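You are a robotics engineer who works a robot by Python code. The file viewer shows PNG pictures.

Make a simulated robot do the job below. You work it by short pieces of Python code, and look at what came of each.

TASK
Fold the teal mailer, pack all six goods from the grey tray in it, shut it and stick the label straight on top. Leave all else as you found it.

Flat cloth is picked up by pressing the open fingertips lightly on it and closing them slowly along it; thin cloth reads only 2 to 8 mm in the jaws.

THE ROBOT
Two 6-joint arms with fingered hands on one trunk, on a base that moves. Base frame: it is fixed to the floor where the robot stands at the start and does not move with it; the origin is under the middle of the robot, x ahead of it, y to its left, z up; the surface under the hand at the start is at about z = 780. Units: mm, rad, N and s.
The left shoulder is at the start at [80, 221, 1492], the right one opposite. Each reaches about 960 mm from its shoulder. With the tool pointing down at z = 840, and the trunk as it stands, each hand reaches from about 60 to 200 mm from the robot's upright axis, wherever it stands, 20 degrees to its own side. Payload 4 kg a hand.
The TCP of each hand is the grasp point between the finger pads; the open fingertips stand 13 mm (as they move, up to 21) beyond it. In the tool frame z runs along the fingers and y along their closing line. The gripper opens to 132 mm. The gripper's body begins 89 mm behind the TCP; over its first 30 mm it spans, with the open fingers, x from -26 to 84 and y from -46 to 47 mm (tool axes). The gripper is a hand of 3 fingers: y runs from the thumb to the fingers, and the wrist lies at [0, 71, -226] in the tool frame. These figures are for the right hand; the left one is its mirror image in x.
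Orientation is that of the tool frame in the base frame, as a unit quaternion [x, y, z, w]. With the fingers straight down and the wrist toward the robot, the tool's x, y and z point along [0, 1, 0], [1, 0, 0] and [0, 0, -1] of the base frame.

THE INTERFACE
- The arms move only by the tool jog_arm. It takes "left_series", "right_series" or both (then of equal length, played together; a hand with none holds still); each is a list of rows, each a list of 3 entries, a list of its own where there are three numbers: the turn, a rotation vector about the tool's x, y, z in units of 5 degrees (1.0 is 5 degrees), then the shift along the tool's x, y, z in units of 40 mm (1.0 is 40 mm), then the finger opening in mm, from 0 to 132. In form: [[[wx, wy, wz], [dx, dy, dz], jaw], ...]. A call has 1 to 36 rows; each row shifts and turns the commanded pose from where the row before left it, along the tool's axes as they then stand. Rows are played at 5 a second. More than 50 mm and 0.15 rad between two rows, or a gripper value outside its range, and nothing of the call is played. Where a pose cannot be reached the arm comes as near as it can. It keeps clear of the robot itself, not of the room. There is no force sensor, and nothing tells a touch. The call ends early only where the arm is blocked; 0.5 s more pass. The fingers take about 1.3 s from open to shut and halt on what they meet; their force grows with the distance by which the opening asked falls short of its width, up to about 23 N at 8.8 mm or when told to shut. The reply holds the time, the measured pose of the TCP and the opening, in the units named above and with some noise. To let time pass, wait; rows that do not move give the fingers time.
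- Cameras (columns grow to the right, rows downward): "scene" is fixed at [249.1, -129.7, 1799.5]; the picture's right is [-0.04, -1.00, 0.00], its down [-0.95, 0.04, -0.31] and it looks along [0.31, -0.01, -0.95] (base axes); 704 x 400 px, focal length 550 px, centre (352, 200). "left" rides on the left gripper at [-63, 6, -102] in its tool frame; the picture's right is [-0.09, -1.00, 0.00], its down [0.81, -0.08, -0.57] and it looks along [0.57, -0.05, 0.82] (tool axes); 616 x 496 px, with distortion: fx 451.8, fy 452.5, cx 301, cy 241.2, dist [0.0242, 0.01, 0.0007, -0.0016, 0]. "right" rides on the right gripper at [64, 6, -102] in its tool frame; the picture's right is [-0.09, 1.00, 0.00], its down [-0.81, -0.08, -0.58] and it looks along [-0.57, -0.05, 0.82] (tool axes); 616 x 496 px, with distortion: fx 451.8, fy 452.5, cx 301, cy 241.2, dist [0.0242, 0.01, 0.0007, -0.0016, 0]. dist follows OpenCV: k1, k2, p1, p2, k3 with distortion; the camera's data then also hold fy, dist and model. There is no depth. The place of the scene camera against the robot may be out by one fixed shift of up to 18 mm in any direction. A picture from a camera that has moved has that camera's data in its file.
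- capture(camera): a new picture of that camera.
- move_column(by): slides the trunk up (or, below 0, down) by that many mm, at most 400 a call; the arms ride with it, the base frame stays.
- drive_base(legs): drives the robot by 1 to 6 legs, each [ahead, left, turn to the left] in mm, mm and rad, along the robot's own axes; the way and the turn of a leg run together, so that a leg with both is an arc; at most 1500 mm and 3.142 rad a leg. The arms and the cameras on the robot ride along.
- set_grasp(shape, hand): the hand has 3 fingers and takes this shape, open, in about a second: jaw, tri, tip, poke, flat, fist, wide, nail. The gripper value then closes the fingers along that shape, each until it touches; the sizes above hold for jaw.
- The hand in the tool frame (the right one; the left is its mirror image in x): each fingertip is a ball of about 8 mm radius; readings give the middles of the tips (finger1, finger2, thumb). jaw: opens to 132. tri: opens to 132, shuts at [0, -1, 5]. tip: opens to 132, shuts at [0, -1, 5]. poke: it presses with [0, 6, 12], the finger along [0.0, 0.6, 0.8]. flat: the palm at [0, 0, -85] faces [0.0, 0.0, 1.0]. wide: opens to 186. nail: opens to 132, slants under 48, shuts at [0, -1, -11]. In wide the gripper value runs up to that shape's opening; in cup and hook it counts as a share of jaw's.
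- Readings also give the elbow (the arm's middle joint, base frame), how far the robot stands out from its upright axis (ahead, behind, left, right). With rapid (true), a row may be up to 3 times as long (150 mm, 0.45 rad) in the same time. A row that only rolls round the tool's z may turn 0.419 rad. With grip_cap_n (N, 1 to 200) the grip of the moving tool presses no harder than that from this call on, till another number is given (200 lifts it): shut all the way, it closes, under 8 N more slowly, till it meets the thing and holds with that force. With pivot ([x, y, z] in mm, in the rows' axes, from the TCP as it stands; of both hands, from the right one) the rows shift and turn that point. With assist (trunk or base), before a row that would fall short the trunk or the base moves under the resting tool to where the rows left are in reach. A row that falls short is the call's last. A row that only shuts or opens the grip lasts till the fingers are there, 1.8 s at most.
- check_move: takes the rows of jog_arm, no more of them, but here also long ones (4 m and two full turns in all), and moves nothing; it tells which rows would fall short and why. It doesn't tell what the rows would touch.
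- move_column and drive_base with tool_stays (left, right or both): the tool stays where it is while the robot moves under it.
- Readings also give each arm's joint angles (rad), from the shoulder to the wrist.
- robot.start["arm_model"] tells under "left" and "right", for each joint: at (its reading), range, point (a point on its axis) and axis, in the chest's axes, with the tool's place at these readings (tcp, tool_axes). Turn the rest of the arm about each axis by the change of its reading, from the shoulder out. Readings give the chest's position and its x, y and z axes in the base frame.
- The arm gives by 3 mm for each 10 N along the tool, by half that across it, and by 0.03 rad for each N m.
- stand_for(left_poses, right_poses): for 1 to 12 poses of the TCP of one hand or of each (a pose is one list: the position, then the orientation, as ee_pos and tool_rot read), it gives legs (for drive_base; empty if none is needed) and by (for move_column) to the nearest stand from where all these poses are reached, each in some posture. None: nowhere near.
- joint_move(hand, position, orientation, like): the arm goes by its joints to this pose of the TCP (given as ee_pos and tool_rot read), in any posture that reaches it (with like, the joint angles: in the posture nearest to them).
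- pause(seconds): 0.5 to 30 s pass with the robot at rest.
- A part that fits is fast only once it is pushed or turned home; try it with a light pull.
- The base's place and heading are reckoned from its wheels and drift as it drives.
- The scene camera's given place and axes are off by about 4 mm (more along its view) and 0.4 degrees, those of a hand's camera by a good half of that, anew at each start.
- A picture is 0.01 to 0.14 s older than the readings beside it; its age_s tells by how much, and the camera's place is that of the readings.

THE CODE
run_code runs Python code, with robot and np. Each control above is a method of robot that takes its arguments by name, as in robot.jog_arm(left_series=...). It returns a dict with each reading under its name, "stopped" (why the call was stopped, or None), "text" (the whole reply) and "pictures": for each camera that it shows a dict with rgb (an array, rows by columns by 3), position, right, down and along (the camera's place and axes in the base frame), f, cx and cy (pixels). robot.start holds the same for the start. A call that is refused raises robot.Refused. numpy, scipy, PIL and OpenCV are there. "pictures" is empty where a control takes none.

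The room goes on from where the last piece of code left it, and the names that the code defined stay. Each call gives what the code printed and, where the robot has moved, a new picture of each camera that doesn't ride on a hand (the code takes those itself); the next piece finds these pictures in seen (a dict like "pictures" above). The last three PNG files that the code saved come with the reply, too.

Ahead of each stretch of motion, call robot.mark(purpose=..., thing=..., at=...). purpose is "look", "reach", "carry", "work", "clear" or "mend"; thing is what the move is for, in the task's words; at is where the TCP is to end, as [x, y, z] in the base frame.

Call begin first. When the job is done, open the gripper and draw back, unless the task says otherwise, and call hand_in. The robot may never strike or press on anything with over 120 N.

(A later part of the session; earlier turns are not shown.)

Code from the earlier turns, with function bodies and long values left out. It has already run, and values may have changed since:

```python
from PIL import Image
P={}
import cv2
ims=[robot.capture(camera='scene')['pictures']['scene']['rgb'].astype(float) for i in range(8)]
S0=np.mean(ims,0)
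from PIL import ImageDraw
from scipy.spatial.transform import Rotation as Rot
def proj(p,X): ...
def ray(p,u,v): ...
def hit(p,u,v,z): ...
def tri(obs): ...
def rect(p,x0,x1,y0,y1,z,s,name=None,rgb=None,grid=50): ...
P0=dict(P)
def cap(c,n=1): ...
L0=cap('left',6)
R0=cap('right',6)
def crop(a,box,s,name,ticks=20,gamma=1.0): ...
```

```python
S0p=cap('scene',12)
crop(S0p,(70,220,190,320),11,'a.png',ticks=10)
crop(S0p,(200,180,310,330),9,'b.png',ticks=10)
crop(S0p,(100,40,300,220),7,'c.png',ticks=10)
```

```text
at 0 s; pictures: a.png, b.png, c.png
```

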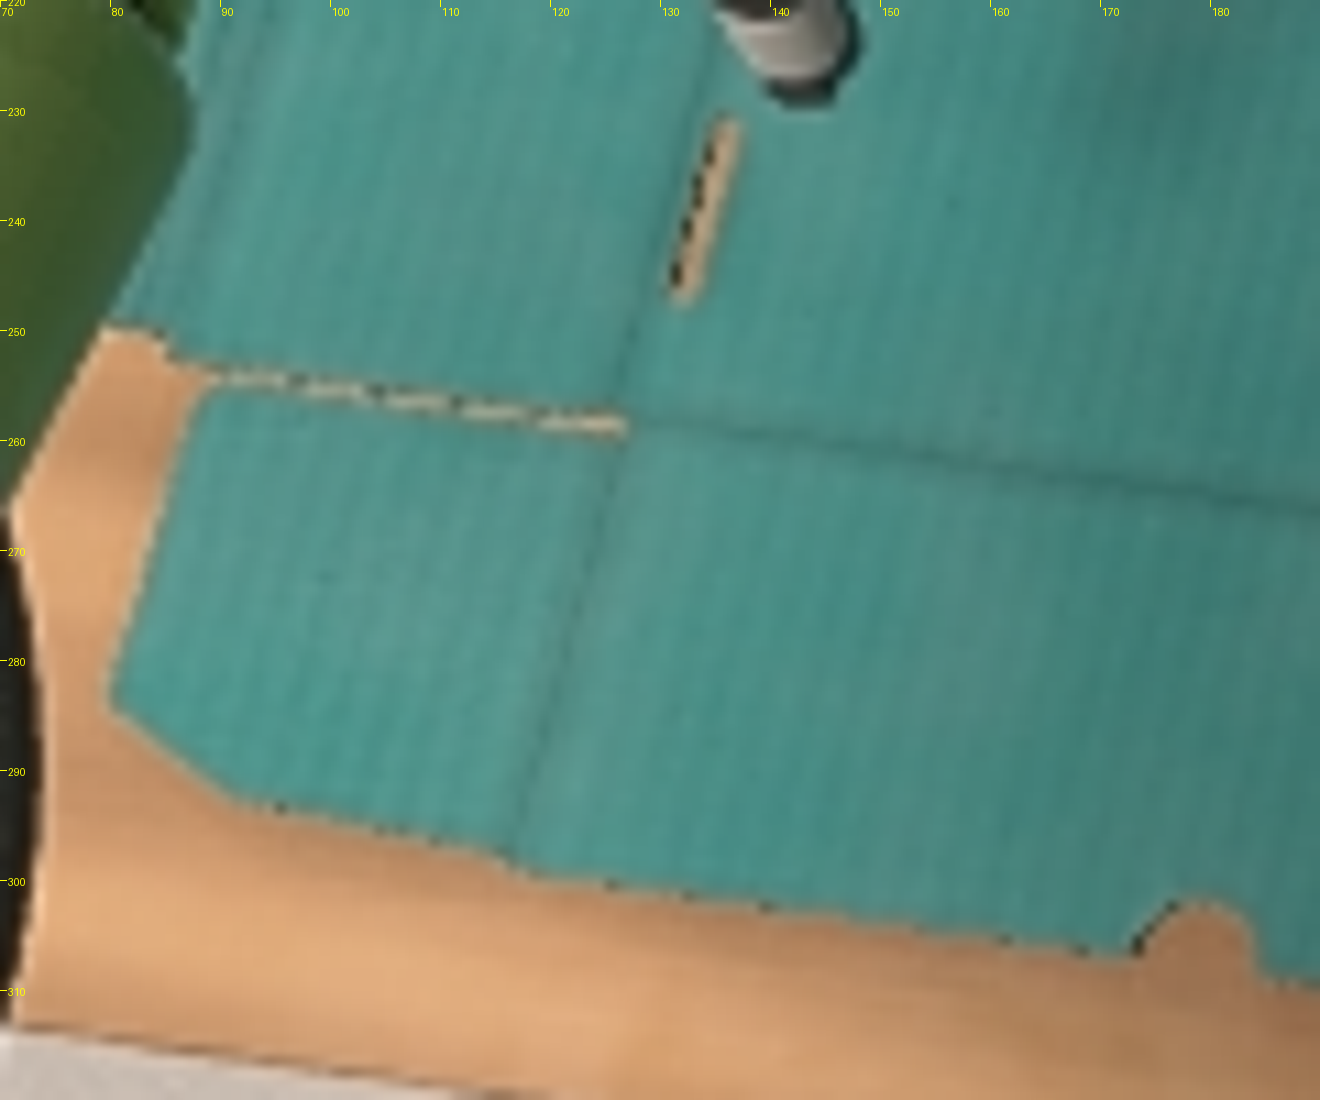

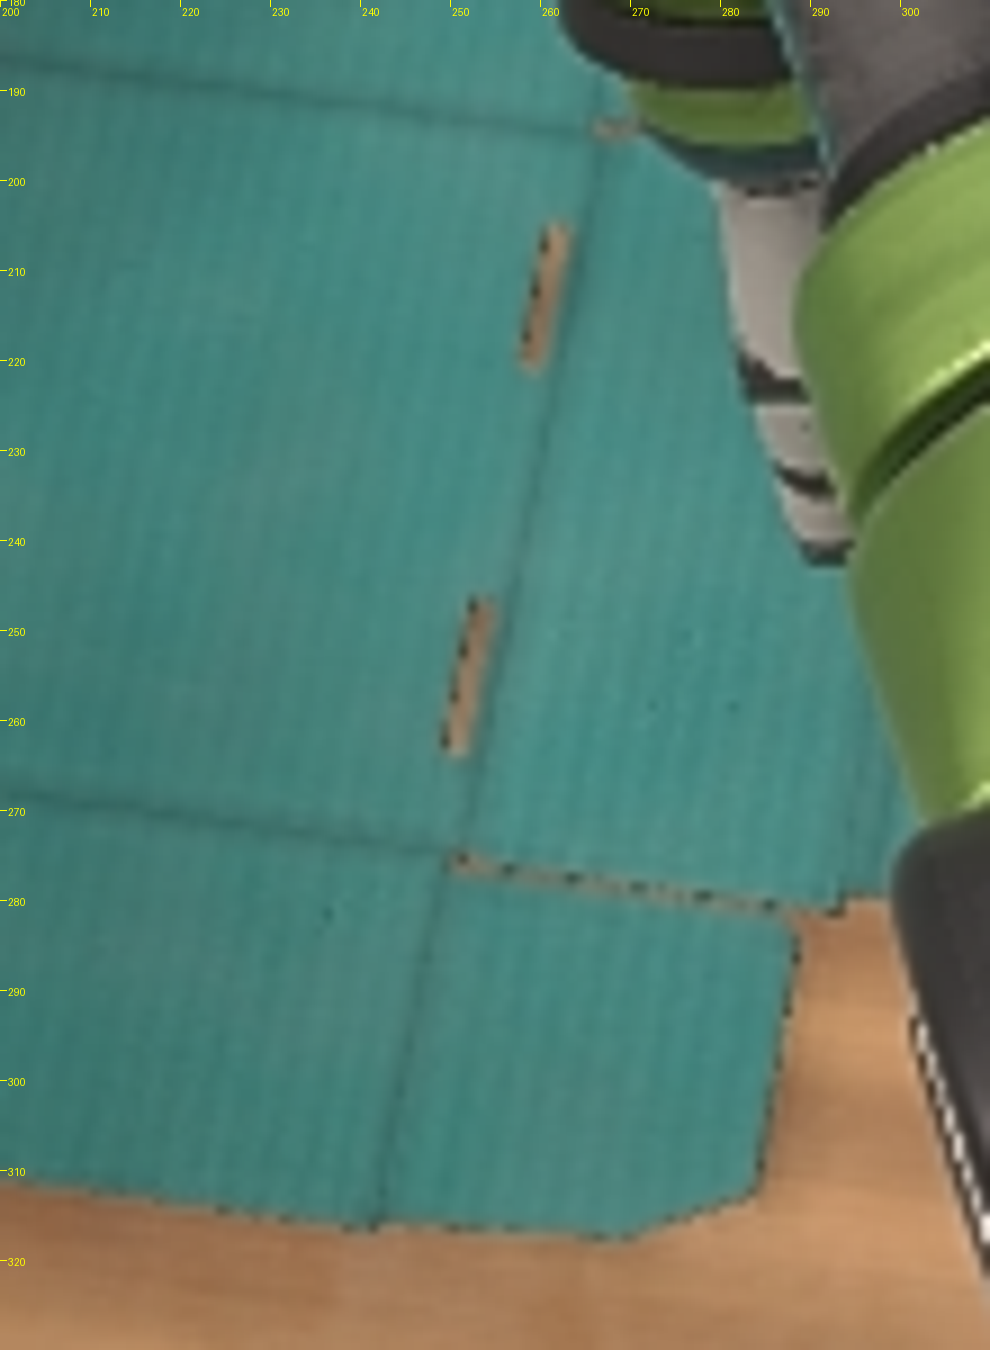

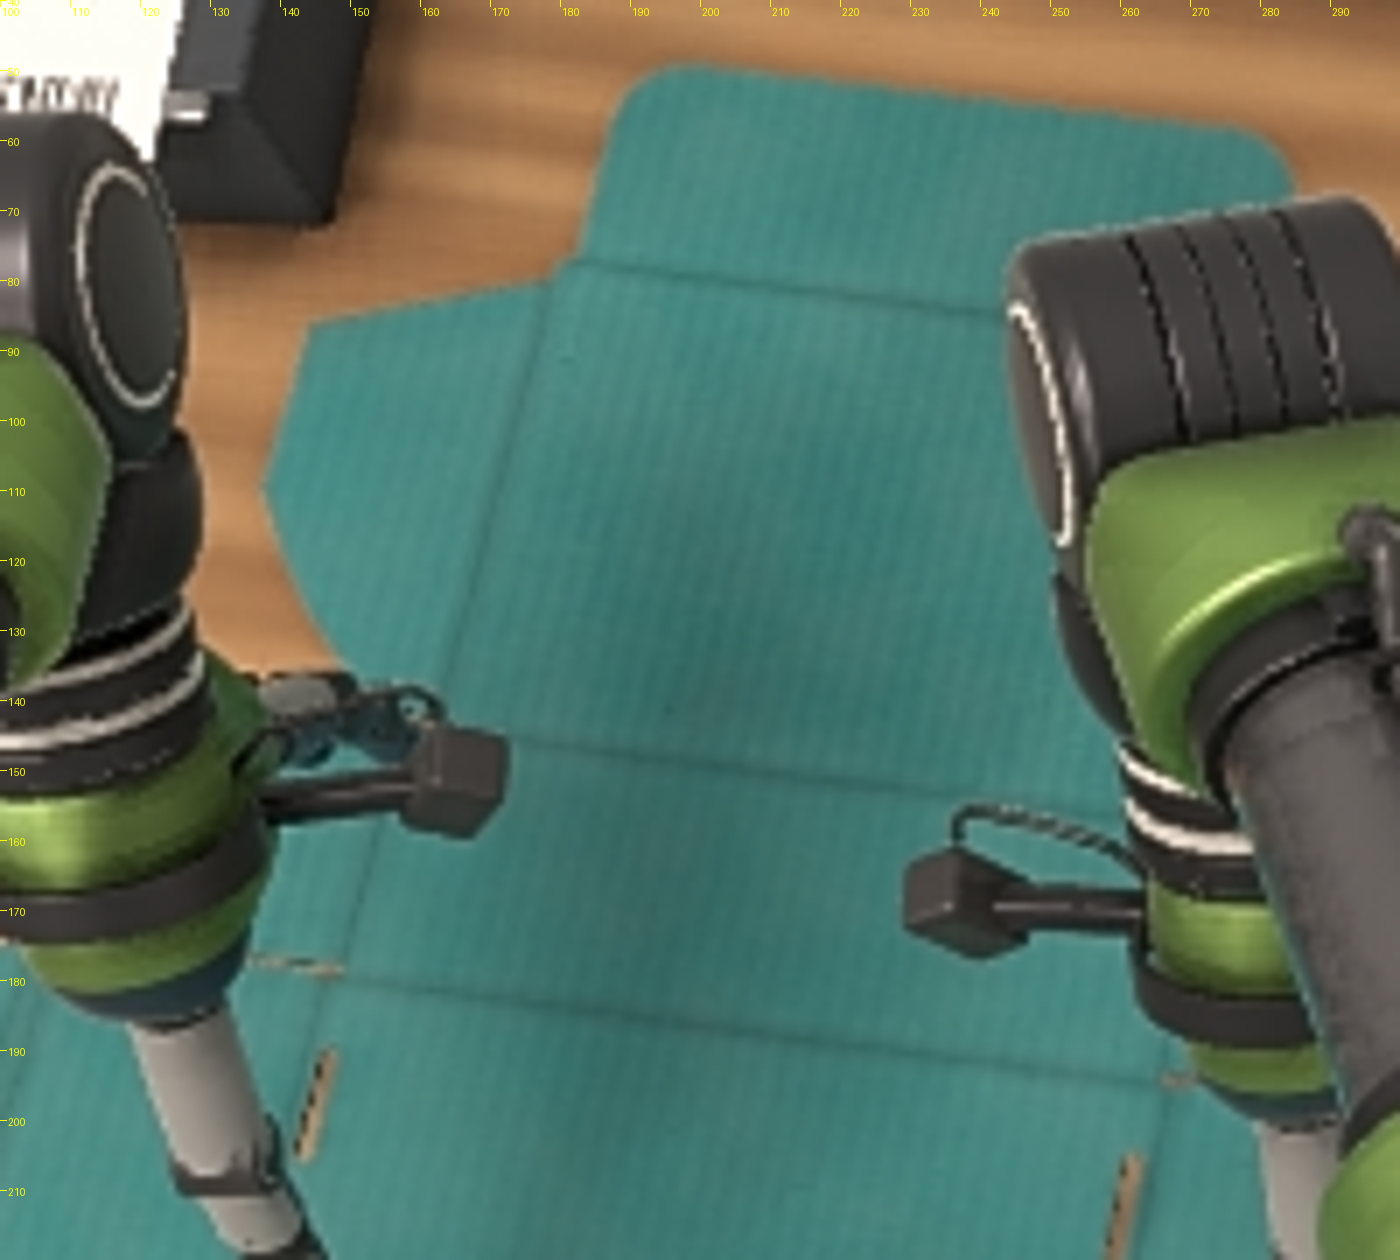

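```python
sc={'sLF':(134.1,239.3),'sLB':(145.1,197.9),'sRB':(260.4,213.1),'sRF':(251.9,255.1),'cLF':(127.1,258.8),'cRF':(249.4,275.9),'cLB':(149.3,178.7),'cRB':(266.0,194.3),
'wLF':(85,252.5),'wRF':(293.7,281.9),'eLF1':(79.8,283.9),'eLF2':(91.4,293),'eRF1':(284.4,312.2),'eRF2':(270.2,318.1),'fL':(116.5,299.4),'fR':(242,316.9),
'lidL':(100+580/7,40+260/7),'dust1':(100+309/7,40+324/7),'dust2':(100+262/7,40+490/7),'dust0':(100+550/7,40+280/7),'tuckL':(100+700/7,40+63/7),'tuckR':(100+1230/7,40+127/7),'bw':(100+510/7,40+738/7),'notch':(70+1197/11,220+965/11),'notchb':(70+1203/11,220+900/11),'te1':(70+10/11,220+1022/11),'te2':(70+520/11,220+1095/11)}
W={k:hit(S0p,*v,782) for k,v in sc.items()}
c=np.mean([W[k] for k in ['sLF','sLB','sRB','sRF']],0)
dv=(W['sLF']+W['sLB']-W['sRB']-W['sRF']); yaw=np.arctan2(-dv[0],dv[1]); print(c,np.degrees(yaw))
def tob(X,c,yaw): return Rot.from_euler('z',-yaw).apply(X-c)
for k in W: print(k,np.round(W[k],1),np.round(tob(W[k],c,yaw)[:2],1))
lc={'sLB':(160+(372+636+626+364)/16,140+(77+144+177+110)/16),'sLF':(160+(1022+1257+1243+1009)/16,140+(243+302+331+273)/16),'cLB':(160+173/4,140+72/4),'cLF':(160+1392/4,140+378/4),'scB':(160+186/4,140+99/4),'wLB':(160+92/4,140+578/4),'wLF':(160+1120/4,140+790/4),
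'rB':(160+120/4,140+584/4),'rF':(160+1093/4,140+785/4),'r2B':(160+114/4,140+616/4),'iB':(160+73/4,140+946/4),'iF':(160+886/4,140+1087/4),'eB':(160+58/4,140+534/4),'eF':(160+1172/4,140+769/4),'eLF1':(160+1477/4,140+832/4),'tB':(160+255/4,140+984/4),'tF':(160+715.5/4,140+1065/4)}
for k,v in lc.items():
    X=hit(L0,*v,779); print('L',k,np.round(X,1),np.round(tob(X,c,yaw)[:2],1))
rc={'wRB':(1414/4,550/4),'rB':(1375/4,549/4),'r2B':(1367/4,600/4),'iB':(1274/4,1108/4),'tB':(1043.5/4,1103/4),'tF':(423.5/4,1063.5/4),'eB':(1476/4,497/4)}
for k,v in rc.items():
    X=hit(R0,*v,779); print('R',k,np.round(X,1),np.round(tob(X,c,yaw)[:2],1))
```

```text
[539.90879356 154.49212875 782.        ] -10.116596704588417
sLF [518.7 274.2 782. ] [-41.9 114.1]
sLB [601.2 259.5 782. ] [ 41.9 114.1]
sRB [560.9  34.6 782. ] [  41.7 -114.4]
sRF [478.8  49.7 782. ] [ -41.7 -113.9]
cLF [481.4 284.3 782. ] [-80.4 117.5]
cRF [439.5  53.8 782. ] [ -81.2 -116.8]
cLB [640.9 254.2 782. ] [ 81.9 115.9]
cRB [598.8  24.  782. ] [  80.9 -118.1]
wLF [496.8 364.7 782. ] [-79.3 199.4]
wRF [424.8 -28.6 782. ] [ -81.1 -200.5]
eLF1 [437.5 367.9 782. ] [-138.3  192.1]
eLF2 [419.7 344.6 782. ] [-151.7  166.1]
eRF1 [370.  -11.2 782. ] [-138.2 -192.9]
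eRF2 [360.5  14.7 782. ] [-152.1 -169.1]
fL [406.  297.3 782. ] [-156.9  117. ]
fR [364.8  66.  782. ] [-156.9 -117.9]
lidL [866.  200.3 782. ] [313.  102.4]
dust1 [847.7 279.9 782. ] [280.9 177.6]
dust2 [793.  289.6 782. ] [225.4 177.4]
dust0 [859.6 209.  782. ] [305.1 109.8]
tuckL [933.  167.4 782. ] [384.7  81.7]
tuckR [903.9   5.6 782. ] [384.4 -82.7]
bw [710.5 212.  782. ] [157.8  86.6]
notch [386.1 181.9 782. ] [-156.3   -0. ]
notchb [396.8 181.5 782. ] [-145.6    1.5]
te1 [384.8 378.2 782. ] [-192.  193.]
te2 [369.4 292.5 782. ] [-192.1  106. ]
L sLB [605.5 255.2 779. ] [ 46.8 110.6]
L sLF [522.6 270.3 779. ] [-37.3 111. ]
L cLB [644.6 251.6 779. ] [ 86. 114.]
L cLF [484.6 281.  779. ] [-76.6 114.8]
L scB [643.2 255.  779. ] [ 84.  117.1]
L wLB [658.6 331.9 779. ] [ 85.7 195.5]
L wLF [499.5 361.2 779. ] [-76.1 196.4]
L rB [654.6 332.7 779. ] [ 81.7 195.6]
L rF [504.  360.5 779. ] [-71.5 196.5]
L r2B [655.8 338.9 779. ] [ 81.7 201.9]
L iB [666.1 414.2 779. ] [ 78.6 277.8]
L iF [521.3 440.8 779. ] [-68.6 278.6]
L eB [662.9 324.1 779. ] [ 91.3 188.6]
L eF [492.7 355.8 779. ] [-81.8 189.9]
L eLF1 [440.3 365.  779. ] [-135.   189.8]
L tB [635.6 421.7 779. ] [ 47.2 279.9]
L tF [553.2 437.3 779. ] [-36.6 280.7]
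R wRB [588.5 -60.5 779. ] [  85.6 -203.1]
R rB [583.9 -59.9 779. ] [  81.  -203.4]
R r2B [582.7 -66.2 779. ] [  80.9 -209.8]
R iB [ 566.2 -143.4  779. ] [  78.2 -288.6]
R tB [ 533.2 -139.5  779. ] [  45.1 -290.5]
R tF [ 447.5 -124.3  779. ] [ -42.  -290.7]
R eB [595.7 -54.7 779. ] [  91.7 -196.2]
at 0 s; pictures: none, as the robot has not moved
```

```python
from scipy.optimize import least_squares
from scipy.spatial.transform import Slerp
AM=robot.start['arm_model']
def rv(v): return Rot.from_rotvec(v).as_matrix()
def fk_chest(h,q,allp=False):
    m=AM[h]; R=np.eye(3); t=np.zeros(3); pts=[]
    for i in range(7):
        a=np.array(m['axis'][i],float); p=np.array(m['point'][i],float)
        pts.append(R@p+t)
        if i==2: continue
        a/=np.linalg.norm(a); Ri=rv(a*(q[i]-m['at'][i]))
        t=R@(p-Ri@p)+t; R=R@Ri
    T=np.array(m['tool_axes'],float).T
    U,_,Vt=np.linalg.svd(T); T=U@Vt
    out=(R@np.array(m['tcp'])+t, R@T)
    return out+(np.array(pts),) if allp else out
ST={'r':robot.start}
def chest():
    r=ST['r']; return np.array(r['chest position'],float), np.array(r['chest axes'],float).T
def fk(h,q,dz=0):
    c,A=chest(); c=c+[0,0,dz]; p,R,pts=fk_chest(h,q,True); return c+A@p, A@R, c+pts@A.T
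IDX=[0,1,3,4,5,6]
def ik(h,p,R,q0,dz=0,lim=True):
    rng=np.array(AM[h]['range'])[IDX]
    def f(x):
        q=np.zeros(7); q[IDX]=x; pp,RR,_=fk(h,q,dz)
        return np.r_[(pp-p)/200,Rot.from_matrix(RR@R.T).as_rotvec()]
    x0=np.array(q0,float)[IDX]
    if lim:
        s=least_squares(f,np.clip(x0,rng[:,0]+1e-3,rng[:,1]-1e-3),bounds=(rng[:,0],rng[:,1]),xtol=1e-5,ftol=1e-6)
    else: s=least_squares(f,x0,xtol=1e-5,ftol=1e-6,method='lm')
    q=np.zeros(7); q[IDX]=s.x; return q,np.linalg.norm(s.fun)*200
def meas(h):
    r=ST['r']; return np.array(r[h+'_ee_pos'],float),Rot.from_quat(r[h+'_tool_rot']).as_matrix()
def joints(h): return np.array(ST['r'][h+'_joint angles'],float)
for h in ['left','right']:
    p,R,pts=fk(h,joints(h)); print(h,p,meas(h)[0]); print(np.round(pts))
def frame(z,y):
    z=np.array(z,float); z/=np.linalg.norm(z); y=np.array(y,float); y-=z*(y@z); y/=np.linalg.norm(y)
    return np.c_[np.cross(y,z),y,z]
BOX={'c':np.array([543.5,151.5,780.]),'yaw':np.radians(-10.2)}
def RB(): return rv([0,0,BOX['yaw']])
def B(u,v,w=0): return BOX['c']+RB()@np.array([u,v,w],float)
def toB(X): return (np.asarray(X,float)-BOX['c'])@RB()
def FB(z,y): return RB()@frame(z,y)
np.set_printoptions(suppress=True,precision=2,linewidth=160)
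for h,pos in [('left',B(0,40,15)),('right',B(-150,-40,15)),('right',B(150,-120,15)),('right',B(0,-270,15)),('left',B(0,270,15))]:
    print(h,pos)
    for sgn in (1,-1):
        q=joints(h)
        for a in range(0,211,30):
            R=RB()@rv([0,0,np.radians(sgn*a)])@frame([0,0,-1],[1,0,0])
            q,e=ik(h,pos,R,q,lim=False)
            print('  ',sgn*a,q,round(e,1))
```

```text
left [597.69861423 219.6947     878.7108169 ] [601.6 220.3 877.7]
[[  80.  220. 1595.]
 [  80.  220. 1491.]
 [ 150.  220. 1404.]
 [ 345.  220. 1224.]
 [ 442.  220. 1161.]
 [ 668.  220. 1104.]
 [ 623.  220. 1051.]]
right [561.81851643 -41.30966501 879.02811381] [564.7 -40.1 878.3]
[[  80. -222. 1595.]
 [  80. -222. 1491.]
 [ 144. -201. 1401.]
 [ 322. -143. 1214.]
 [ 416. -112. 1154.]
 [ 632.  -41. 1105.]
 [ 587.  -41. 1051.]]
left [550.58 190.87 795.  ]
   0 [-0.08  0.67  0.    0.4  -0.07 -1.76 -0.09] 0.0
   30 [-0.01  0.62  0.    0.48  0.23 -1.76  0.32] 0.0
   60 [ 0.05  0.5   0.    0.7   0.49 -1.7   0.76] 0.0
   90 [ 0.08  0.36  0.    0.92  0.67 -1.51  1.19] 0.0
   120 [ 0.08  0.24  0.    1.11  0.72 -1.23  1.62] 0.0
   150 [ 0.04  0.14  0.    1.23  0.58 -0.91  2.14] 0.0
   180 [-0.04  0.09  0.    1.29  0.14 -0.69  2.93] 0.0
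   210 [-0.13  0.11  0.    1.27 -0.43 -0.79  3.83] 0.0
   0 [-0.08  0.67  0.    0.4  -0.07 -1.76 -0.09] 0.0
   -30 [-0.14  0.57  0.    0.58 -0.35 -1.75 -0.52] 0.0
   -60 [-0.19  0.44  0.    0.8  -0.59 -1.63 -0.95] 0.0
   -90 [-0.21  0.3   0.    1.01 -0.71 -1.39 -1.38] 0.0
   -120 [-0.19  0.19  0.    1.17 -0.69 -1.08 -1.83] 0.0
   -150 [-0.13  0.11  0.    1.27 -0.43 -0.79 -2.45] 0.0
   -180 [-0.04  0.09  0.    1.29  0.14 -0.69 -3.35] 0.0
   -210 [ 0.04  0.14  0.    1.23  0.58 -0.91 -4.14] 0.0
right [388.79 138.69 795.  ]
   0 [-0.74  0.48  0.    0.73  0.54 -1.66  0.85] 0.0
   30 [-0.8   0.62  0.    0.48  0.29 -1.74  0.41] 0.0
   60 [-0.86  0.73  0.    0.27 -0.   -1.7  -0.01] 0.0
   90 [-0.93  0.62  0.    0.49 -0.3  -1.74 -0.42] 0.0
   120 [-0.98  0.48  0.    0.73 -0.55 -1.66 -0.86] 0.0
   150 [-1.01  0.34  0.    0.95 -0.7  -1.45 -1.29] 0.0
   180 [-1.    0.22  0.    1.13 -0.71 -1.15 -1.73] 0.0
   210 [-0.95  0.13  0.    1.24 -0.51 -0.84 -2.3 ] 0.0
   0 [-0.74  0.48  0.    0.73  0.54 -1.66  0.85] 0.0
   -30 [-0.71  0.34  0.    0.95  0.69 -1.45  1.27] 0.0
   -60 [-0.72  0.22  0.    1.12  0.71 -1.16  1.72] 0.0
   -90 [-0.78  0.13  0.    1.24  0.52 -0.84  2.28] 0.0
   -120 [-0.86  0.1   0.    1.28  0.01 -0.68  3.13] 0.0
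   -150 [-0.95  0.13  0.    1.24 -0.51 -0.84  3.98] 0.0
   -180 [-1.    0.22  0.    1.13 -0.71 -1.15  4.55] 0.0
   -210 [-1.01  0.34  0.    0.95 -0.7  -1.45  5.  ] 0.0
right [669.88   6.83 795.  ]
   0 [-0.32  0.84  0.    0.21  0.31 -1.4   0.39] 81.6
   30 [-0.37  0.84  0.    0.21  0.01 -1.45  0.02] 86.4
   60 [-0.41  0.84  0.    0.21 -0.29 -1.41 -0.35] 82.4
   90 [-0.45  0.82  0.    0.21 -0.55 -1.27 -0.71] 70.6
   120 [-0.47  0.8   0.    0.21 -0.77 -1.07 -1.04] 53.1
   150 [-0.46  0.79  0.    0.21 -0.9  -0.8  -1.38] 33.7
   180 [-0.43  0.77  0.    0.21 -0.86 -0.49 -1.86] 17.5
   210 [-0.37  0.77  0.    0.21 -0.07 -0.25 -3.05] 10.5
   0 [-0.32  0.84  0.    0.21  0.31 -1.4   0.39] 81.6
   -30 [-0.29  0.82  0.    0.21  0.58 -1.26  0.74] 69.1
   -60 [-0.27  0.8   0.    0.21  0.78 -1.04  1.07] 51.3
   -90 [-0.28  0.78  0.    0.21  0.91 -0.77  1.42] 32.0
   -120 [-0.31  0.77  0.    0.21  0.84 -0.46  1.92] 16.3
   -150 [-0.37  0.77  0.    0.21 -0.07 -0.25  3.23] 10.5
   -180 [-0.43  0.77  0.    0.21 -0.86 -0.49  4.43] 17.5
   -210 [-0.46  0.79  0.    0.21 -0.9  -0.8   4.9 ] 33.7
right [ 495.69 -114.23  795.  ]
   0 [-0.19  0.4   0.    0.86  0.25 -1.92  0.38] 0.0
   30 [-0.27  0.42  0.    0.83 -0.05 -1.95 -0.08] 0.0
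   60 [-0.34  0.38  0.    0.9  -0.35 -1.88 -0.54] 0.0
   90 [-0.39  0.29  0.    1.04 -0.58 -1.72 -0.97] 0.0
   120 [-0.42  0.17  0.    1.19 -0.7  -1.46 -1.38] 0.0
   150 [-0.4   0.07  0.    1.32 -0.69 -1.13 -1.82] 0.0
   180 [-0.33 -0.    0.    1.4  -0.45 -0.82 -2.42] 0.0
   210 [-0.24 -0.02  0.    1.43  0.11 -0.71 -3.31] 0.0
   0 [-0.19  0.4   0.    0.86  0.25 -1.92  0.38] 0.0
   -30 [-0.13  0.32  0.    0.98  0.51 -1.79  0.82] 0.0
   -60 [-0.09  0.21  0.    1.13  0.67 -1.56  1.24] 0.0
   -90 [-0.09  0.1   0.    1.28  0.71 -1.25  1.66] 0.0
   -120 [-0.14  0.02  0.    1.38  0.57 -0.92  2.18] 0.0
   -150 [-0.24 -0.02  0.    1.43  0.11 -0.71  2.97] 0.0
   -180 [-0.33 -0.    0.    1.4  -0.45 -0.82  3.86] 0.0
   -210 [-0.4   0.07  0.    1.32 -0.69 -1.13  4.46] 0.0
left [591.31 417.23 795.  ]
   0 [ 0.31  0.8   0.    0.21 -0.31 -1.52 -0.39] 33.9
   30 [ 0.37  0.8   0.    0.21 -0.01 -1.57 -0.02] 38.6
   60 [ 0.42  0.8   0.    0.21  0.28 -1.53  0.36] 34.7
   90 [ 0.47  0.78  0.    0.21  0.54 -1.4   0.72] 22.7
   120 [ 0.49  0.76  0.    0.21  0.75 -1.2   1.06] 4.7
   150 [ 0.49  0.5   0.    0.69  0.76 -1.04  1.61] 0.0
   180 [ 0.44  0.38  0.    0.9   0.57 -0.76  2.2 ] 0.0
   210 [ 0.37  0.33  0.    0.96  0.03 -0.6   3.1 ] 0.0
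   0 [ 0.31  0.8   0.    0.21 -0.31 -1.52 -0.39] 33.9
   -30 [ 0.27  0.78  0.    0.21 -0.56 -1.38 -0.75] 21.3
   -60 [ 0.24  0.76  0.    0.21 -0.76 -1.18 -1.09] 2.9
   -90 [ 0.25  0.49  0.    0.72 -0.76 -1.02 -1.65] 0.0
   -120 [ 0.3   0.37  0.    0.91 -0.54 -0.74 -2.27] 0.0
   -150 [ 0.37  0.33  0.    0.96  0.03 -0.6  -3.19] 0.0
   -180 [ 0.44  0.38  0.    0.9   0.57 -0.76 -4.08] 0.0
   -210 [ 0.49  0.5   0.    0.69  0.76 -1.04 -4.68] 0.0
at 0 s; pictures: none, as the robot has not moved
```

```python
CMD={}
for h in ['left','right']:
    p,R=meas(h); CMD[h]=[p,R,132.]
LOG=[]
def upd(r):
    if 'left_ee_pos' in r: ST['r']=r
    return r
def tips(h):
    p,R=meas(h); return p+np.array(ST['r'][h+'_fingertips'])@R.T
def status(hs=('left','right')):
    r=ST['r']
    for h in hs:
        p,R=meas(h); c=CMD[h]
        print(h,'B',toB(p),'err(B)',(p-c[0])@RB(),'rot err',np.degrees(Rot.from_matrix(R@c[1].T).as_rotvec())@RB(),'w',r[h+'_width'],r[h+'_shape'],'q',joints(h))
        print('   tipsB',[list(map(float,np.round(t,1))) for t in toB(tips(h))])
    print('t',r['t'],'stopped',r['stopped'],'chest z',r['chest position'][2])
def ang(Ra,Rb): return np.linalg.norm(Rot.from_matrix(Ra.T@Rb).as_rotvec())
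def seg(a,b,n):
    w=Rot.from_matrix(a[1].T@b[1]).as_rotvec()
    return [[a[0]+(b[0]-a[0])*t,a[1]@rv(w*t),a[2]+(b[2]-a[2])*t] for t in np.arange(1,n+1)/n]
def path(start,wps,step=30,rstep=0.12,blend=0,ease=True,n=None,jstep=25):
    """poses through the waypoints [p,R,jaw]; corners rounded by blend (share of a row*), eased at the ends"""
    pts=[[np.array(start[0],float),start[1],float(start[2])]]; s=[0.]
    for w in wps:
        a=pts[-1]; w=[np.array(w[0],float),w[1],float(w[2])]+list(w[3:])
        st=w[3] if len(w)>3 else step
        c=max(np.linalg.norm(w[0]-a[0])/st,ang(a[1],w[1])/rstep,abs(w[2]-a[2])/jstep,1e-3)
        k=max(1,int(np.ceil(c*10))); s0=s[-1]
        pts+=seg(a,w,k); s+=list(s0+c*np.arange(1,k+1)/k)
    s=np.array(s); T=s[-1]
    Pp=np.array([q[0] for q in pts]); J=np.array([q[2] for q in pts]); sl=Slerp(s,Rot.from_matrix([q[1] for q in pts]))
    e=1.0 if ease else 0.0
    N=n or max(1,int(np.ceil(T+e)))
    t=np.arange(1,N+1)/N
    if ease and N>=3:
        a=min(0.5,1.0/N*1.0) if n is None else min(0.3,max(1.0/N,1-T/N))
        vm=1/(1-a)
        t=np.where(t<a,vm*t*t/(2*a),np.where(t>1-a,1-vm*(1-t)**2/(2*a),vm*(t-a/2)))
    out=[]
    for x in t*T:
        x=min(x,T); b=min(blend,x,T-x)
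        xs=np.linspace(x-b,x+b,9)
        out.append([np.array([np.interp(xs,s,Pp[:,i]).mean() for i in range(3)]),sl(x).as_matrix(),float(np.interp(x,s,J))])
    return out
def rows(start,poses):
    out=[]; a=start
    for b in poses:
        w=Rot.from_matrix(a[1].T@b[1]).as_rotvec(); d=a[1].T@(b[0]-a[0])
        out.append([list(map(float,w/np.radians(5))),list(map(float,d/40)),float(b[2])]); a=b
    return out
def pad(L,Rr):
    n=max(len(L or []),len(Rr or []))
    if L: L=L+[L[-1]]*(n-len(L))
    if Rr: Rr=Rr+[Rr[-1]]*(n-len(Rr))
    return L,Rr,n
def play(L=None,Rr=None,quiet=False,**kw):
    L,Rr,n=pad(L,Rr)
    for i in range(0,n,36):
        a={}
        if L: a['left_series']=rows(CMD['left'],L[i:i+36])
        if Rr: a['right_series']=rows(CMD['right'],Rr[i:i+36])
        r=upd(robot.jog_arm(**a,**kw)); LOG.append(r['text'])
        if L: CMD['left']=list(L[i:i+36][-1][:3])
        if Rr: CMD['right']=list(Rr[i:i+36][-1][:3])
        if r['stopped']:
            print('STOPPED',r['stopped']); print(r['text']); status(); raise RuntimeError('stopped')
    if not quiet: status([h for h,x in (('left',L),('right',Rr)) if x])
    return r
def check(L=None,Rr=None):
    L,Rr,n=pad(L,Rr)
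    k=int(np.ceil(n/36)); sel=list(range(n-1,-1,-k))[::-1]
    a={}
    if L: a['left_series']=rows(CMD['left'],[L[i] for i in sel])
    if Rr: a['right_series']=rows(CMD['right'],[Rr[i] for i in sel])
    r=robot.check_move(**a); print(n,'rows:',r['text'])
def ikpath(h,poses,dz=0,q=None,every=1,show=True):
    q=joints(h) if q is None else q; Q=[];E=[]
    for b in poses[::-1][::every][::-1]:
        q,e=ik(h,b[0],b[1],q,dz); Q.append(q);E.append(e)
    Q=np.array(Q)
    if show: print(h,'ik err max',round(max(E),1),'at',int(np.argmax(E)),'min',Q.min(0),'max',Q.max(0),'end',Q[-1])
    return Q,E
def sync(h):
    p,R=meas(h); CMD[h]=[p,R,CMD[h][2]]
def mark(purpose,thing,at): robot.mark(purpose=purpose,thing=thing,at=[float(x) for x in at])
d=np.radians
def lean(a,dirv):
    """tool z leaning by a degrees from straight down toward the horizontal direction dirv"""
    return np.array([dirv[0]*np.sin(d(a)),dirv[1]*np.sin(d(a)),-np.cos(d(a))])
RL_hold=FB([0,0,-1],[0,1,0])
RR_front=FB(lean(15,[1,0]),[1,0,0])
Lp=path(CMD['left'],[[B(0,55,50),RL_hold,60]])
Rp=path(CMD['right'],[[B(-150,-50,55),RR_front,44]],n=len(Lp))
ikpath('left',Lp); ikpath('right',Rp)
check(Lp,Rp)
```

```text
left ik err max 0.0 at 11 min [ 0.01  0.33  0.    0.59  0.04 -1.99  0.05] max [ 0.11  0.71  0.    1.07  0.66 -1.63  1.24] end [ 0.11  0.33  0.    1.07  0.66 -1.63  1.24]
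right ik err max 2.5 at 2 min [-0.83  0.26  0.    0.69  0.23 -2.01  0.35] max [-0.32  0.65  0.    1.22  0.37 -1.71  1.02] end [-0.83  0.26  0.    1.22  0.37 -1.71  1.02]
13 rows: right hand would fall short: row 3 (row 3: joint 5 at its end (1 is at the shoulder); short by 18.0 mm and 0.017 rad; another posture of the arm reaches the last pose; with assist the robot looks for a place from which the rows are in reach)
left fingertips at the last pose, as now bent (base frame): [[576.0, 277.0, 825.0], [552.0, 281.0, 825.0], [538.0, 132.0, 826.0]]
right fingertips at the last pose, as now bent (base frame): [[460.0, 128.0, 850.0], [456.0, 104.0, 850.0], [317.0, 141.0, 812.0]]
at 0 s; pictures: scene
```

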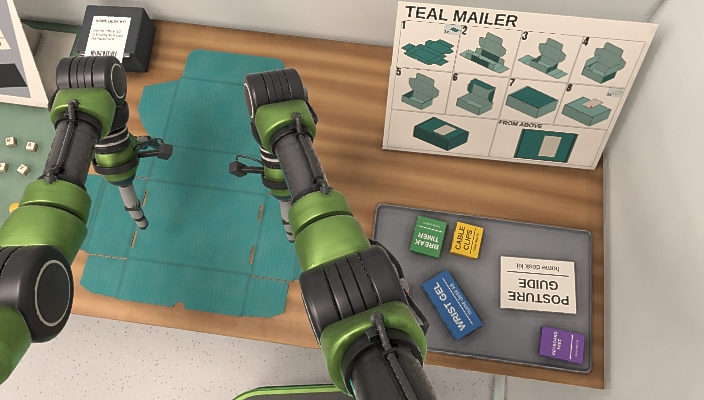

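```python
pm=CMD['right'][0]+0.25*(B(-150,-50,55)-CMD['right'][0])
Rp=path(CMD['right'],[[pm,RR_front,110],[B(-150,-50,55),RR_front,44]],n=len(Lp),blend=0.5)
ikpath('right',Rp)
a={'left_series':rows(CMD['left'],Lp),'right_series':rows(CMD['right'],Rp)}
r=robot.check_move(**a); print(r['text']); print(r.keys())
if 'fall short' not in r['text']:
    mark('reach','teal mailer: base and front wall',B(-150,-50,55))
    upd(robot.set_grasp(shape='nail',hand='right'))
    play(Lp,Rp)
    print(ST['r']['text'])
    L1=cap('left',3); R1=cap('right',3)
    crop(L1,(0,0,616,496),2,'a.png',50); crop(R1,(0,0,616,496),2,'b.png',50)
```

```text
right ik err max 0.8 at 1 min [-0.83  0.26  0.    0.71  0.23 -2.01  0.36] max [-0.32  0.64  0.    1.25  0.37 -1.71  1.02] end [-0.83  0.26  0.    1.22  0.37 -1.71  1.02]
every row is in reach
left fingertips at the last pose, as now bent (base frame): [[576.0, 277.0, 825.0], [552.0, 281.0, 825.0], [538.0, 132.0, 826.0]]
right fingertips at the last pose, as now bent (base frame): [[461.0, 127.0, 850.0], [456.0, 104.0, 850.0], [317.0, 141.0, 812.0]]
dict_keys(['stopped', 'text', 'every row is in reach', 'left fingertips at the last pose, as now bent (base frame)', 'right fingertips at the last pose, as now bent (base frame)', 'pictures'])
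left B [-2.36 55.46 49.8 ] err(B) [-2.36  0.46 -0.2 ] rot err [ 0.    0.   -0.13] w 59.0 jaw q [ 0.11  0.32  0.    1.1   0.67 -1.64  1.25]
   tipsB [[9.8, 92.6, 44.8], [-14.7, 92.3, 44.9], [-2.4, 16.5, 46.2]]
right B [-150.63  -51.08   55.2 ] err(B) [-0.63 -1.08  0.2 ] rot err [ 0.13  0.09 -0.17] w 44.7 nail q [-0.83  0.25  0.    1.24  0.37 -1.72  1.02]
   tipsB [[-124.3, -39.2, 73.1], [-124.0, -62.8, 73.4], [-183.3, -50.7, 58.6]]
t 5.0 stopped None chest z 1492.1
t: 5.0
left_ee_pos: [551.0, 206.5, 829.8]
left_tool_rot: [0.09, 0.996, 0.0, 0.0]
left_width: 59.0
left_shape: jaw
left_fingertips: [[-12.1, 37.2, 5.0], [12.4, 36.8, 4.9], [0.0, -39.0, 3.6]]
left_joint angles: [0.113, 0.316, 0.0, 1.101, 0.665, -1.635, 1.246]
left_elbow: [228.7, 238.3, 1149.0]
right_ee_pos: [386.2, 127.9, 835.2]
right_tool_rot: [0.762, 0.635, 0.084, 0.099]
right_width: 44.7
right_shape: nail
right_fingertips: [[12.0, 30.0, -10.5], [-11.6, 30.5, -10.7], [0.3, -30.7, -11.7]]
right_joint angles: [-0.831, 0.248, 0.0, 1.243, 0.372, -1.719, 1.025]
right_elbow: [165.0, -125.6, 1138.2]
left joints allow a turn about the tool's z of: [1.745, -1.571]
right joints allow a turn about the tool's z of: [1.745, -0.698]
trunk travel left (down, up): [-744.0, 96.0]
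robot x, y, heading: [2.0, -1.8, -0.002]
stands out: [641.0, 290.0, 334.0, 321.0]
chest position: [3.4, 1.0, 1492.1]
chest axes: [[1.0, 0.0, -0.0022], [0.0, 1.0, -0.0009], [0.0022, 0.0009, 1.0]]
at 5 s; pictures: scene, a.png, b.png
```

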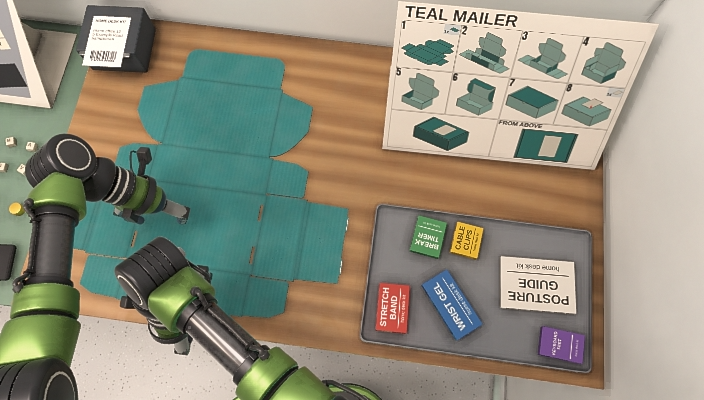

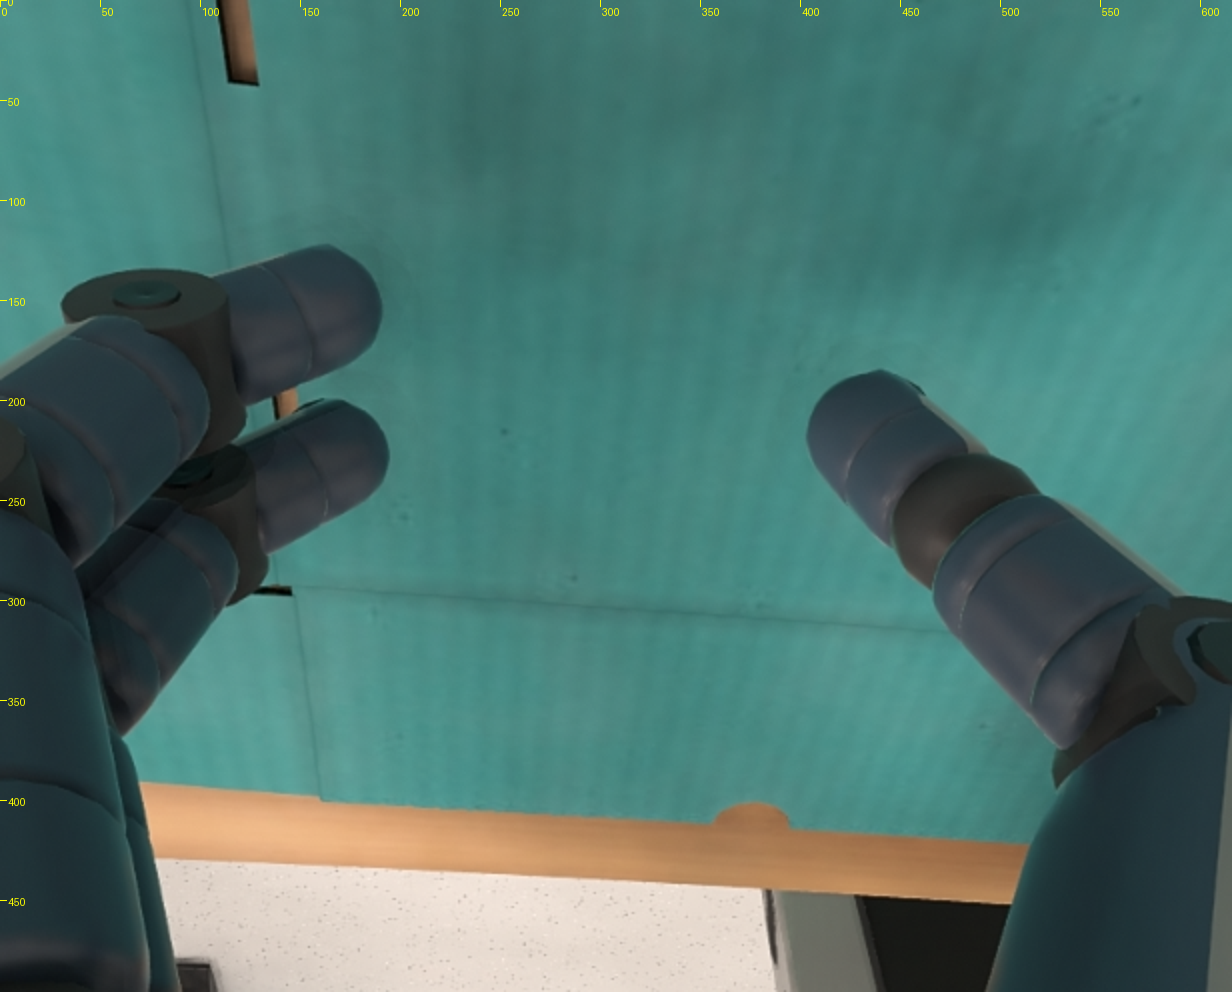

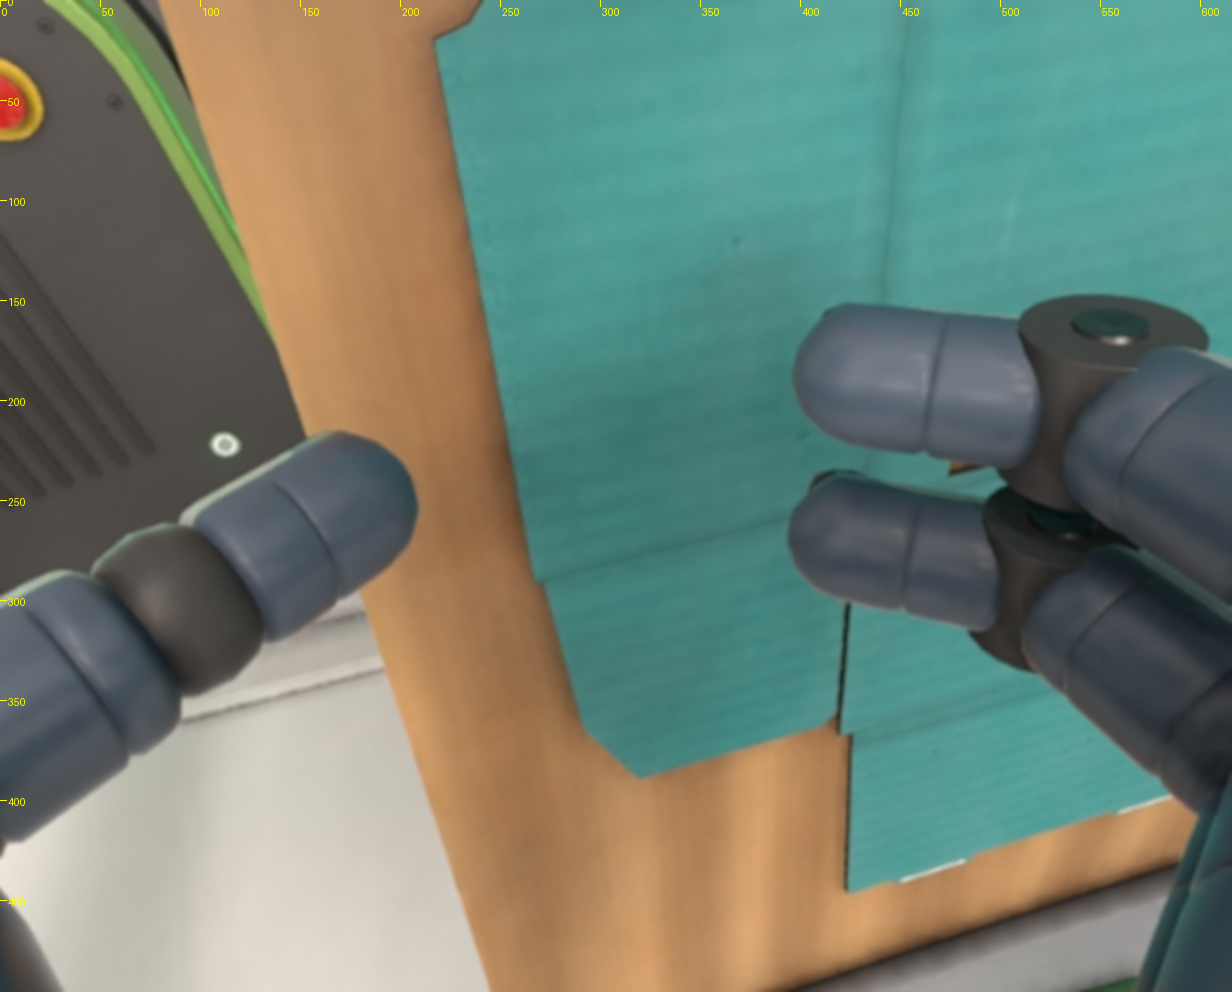

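```python
S1=cap('scene',8)
a=crop(R1,(60,180,260,340),5,None,gamma=0.7); b=crop(R1,(370,130,570,330),5,None,gamma=0.7)
im=Image.new('RGB',(2000,1000)); im.paste(a,(0,0)); im.paste(b,(1000,0)); im.save('a.png')
crop(R1,(200,0,616,470),3,'b.png')
crop(L1,(80,260,480,460),4,'c.png')
```

```text
at 5 s; pictures: a.png, b.png, c.png
```

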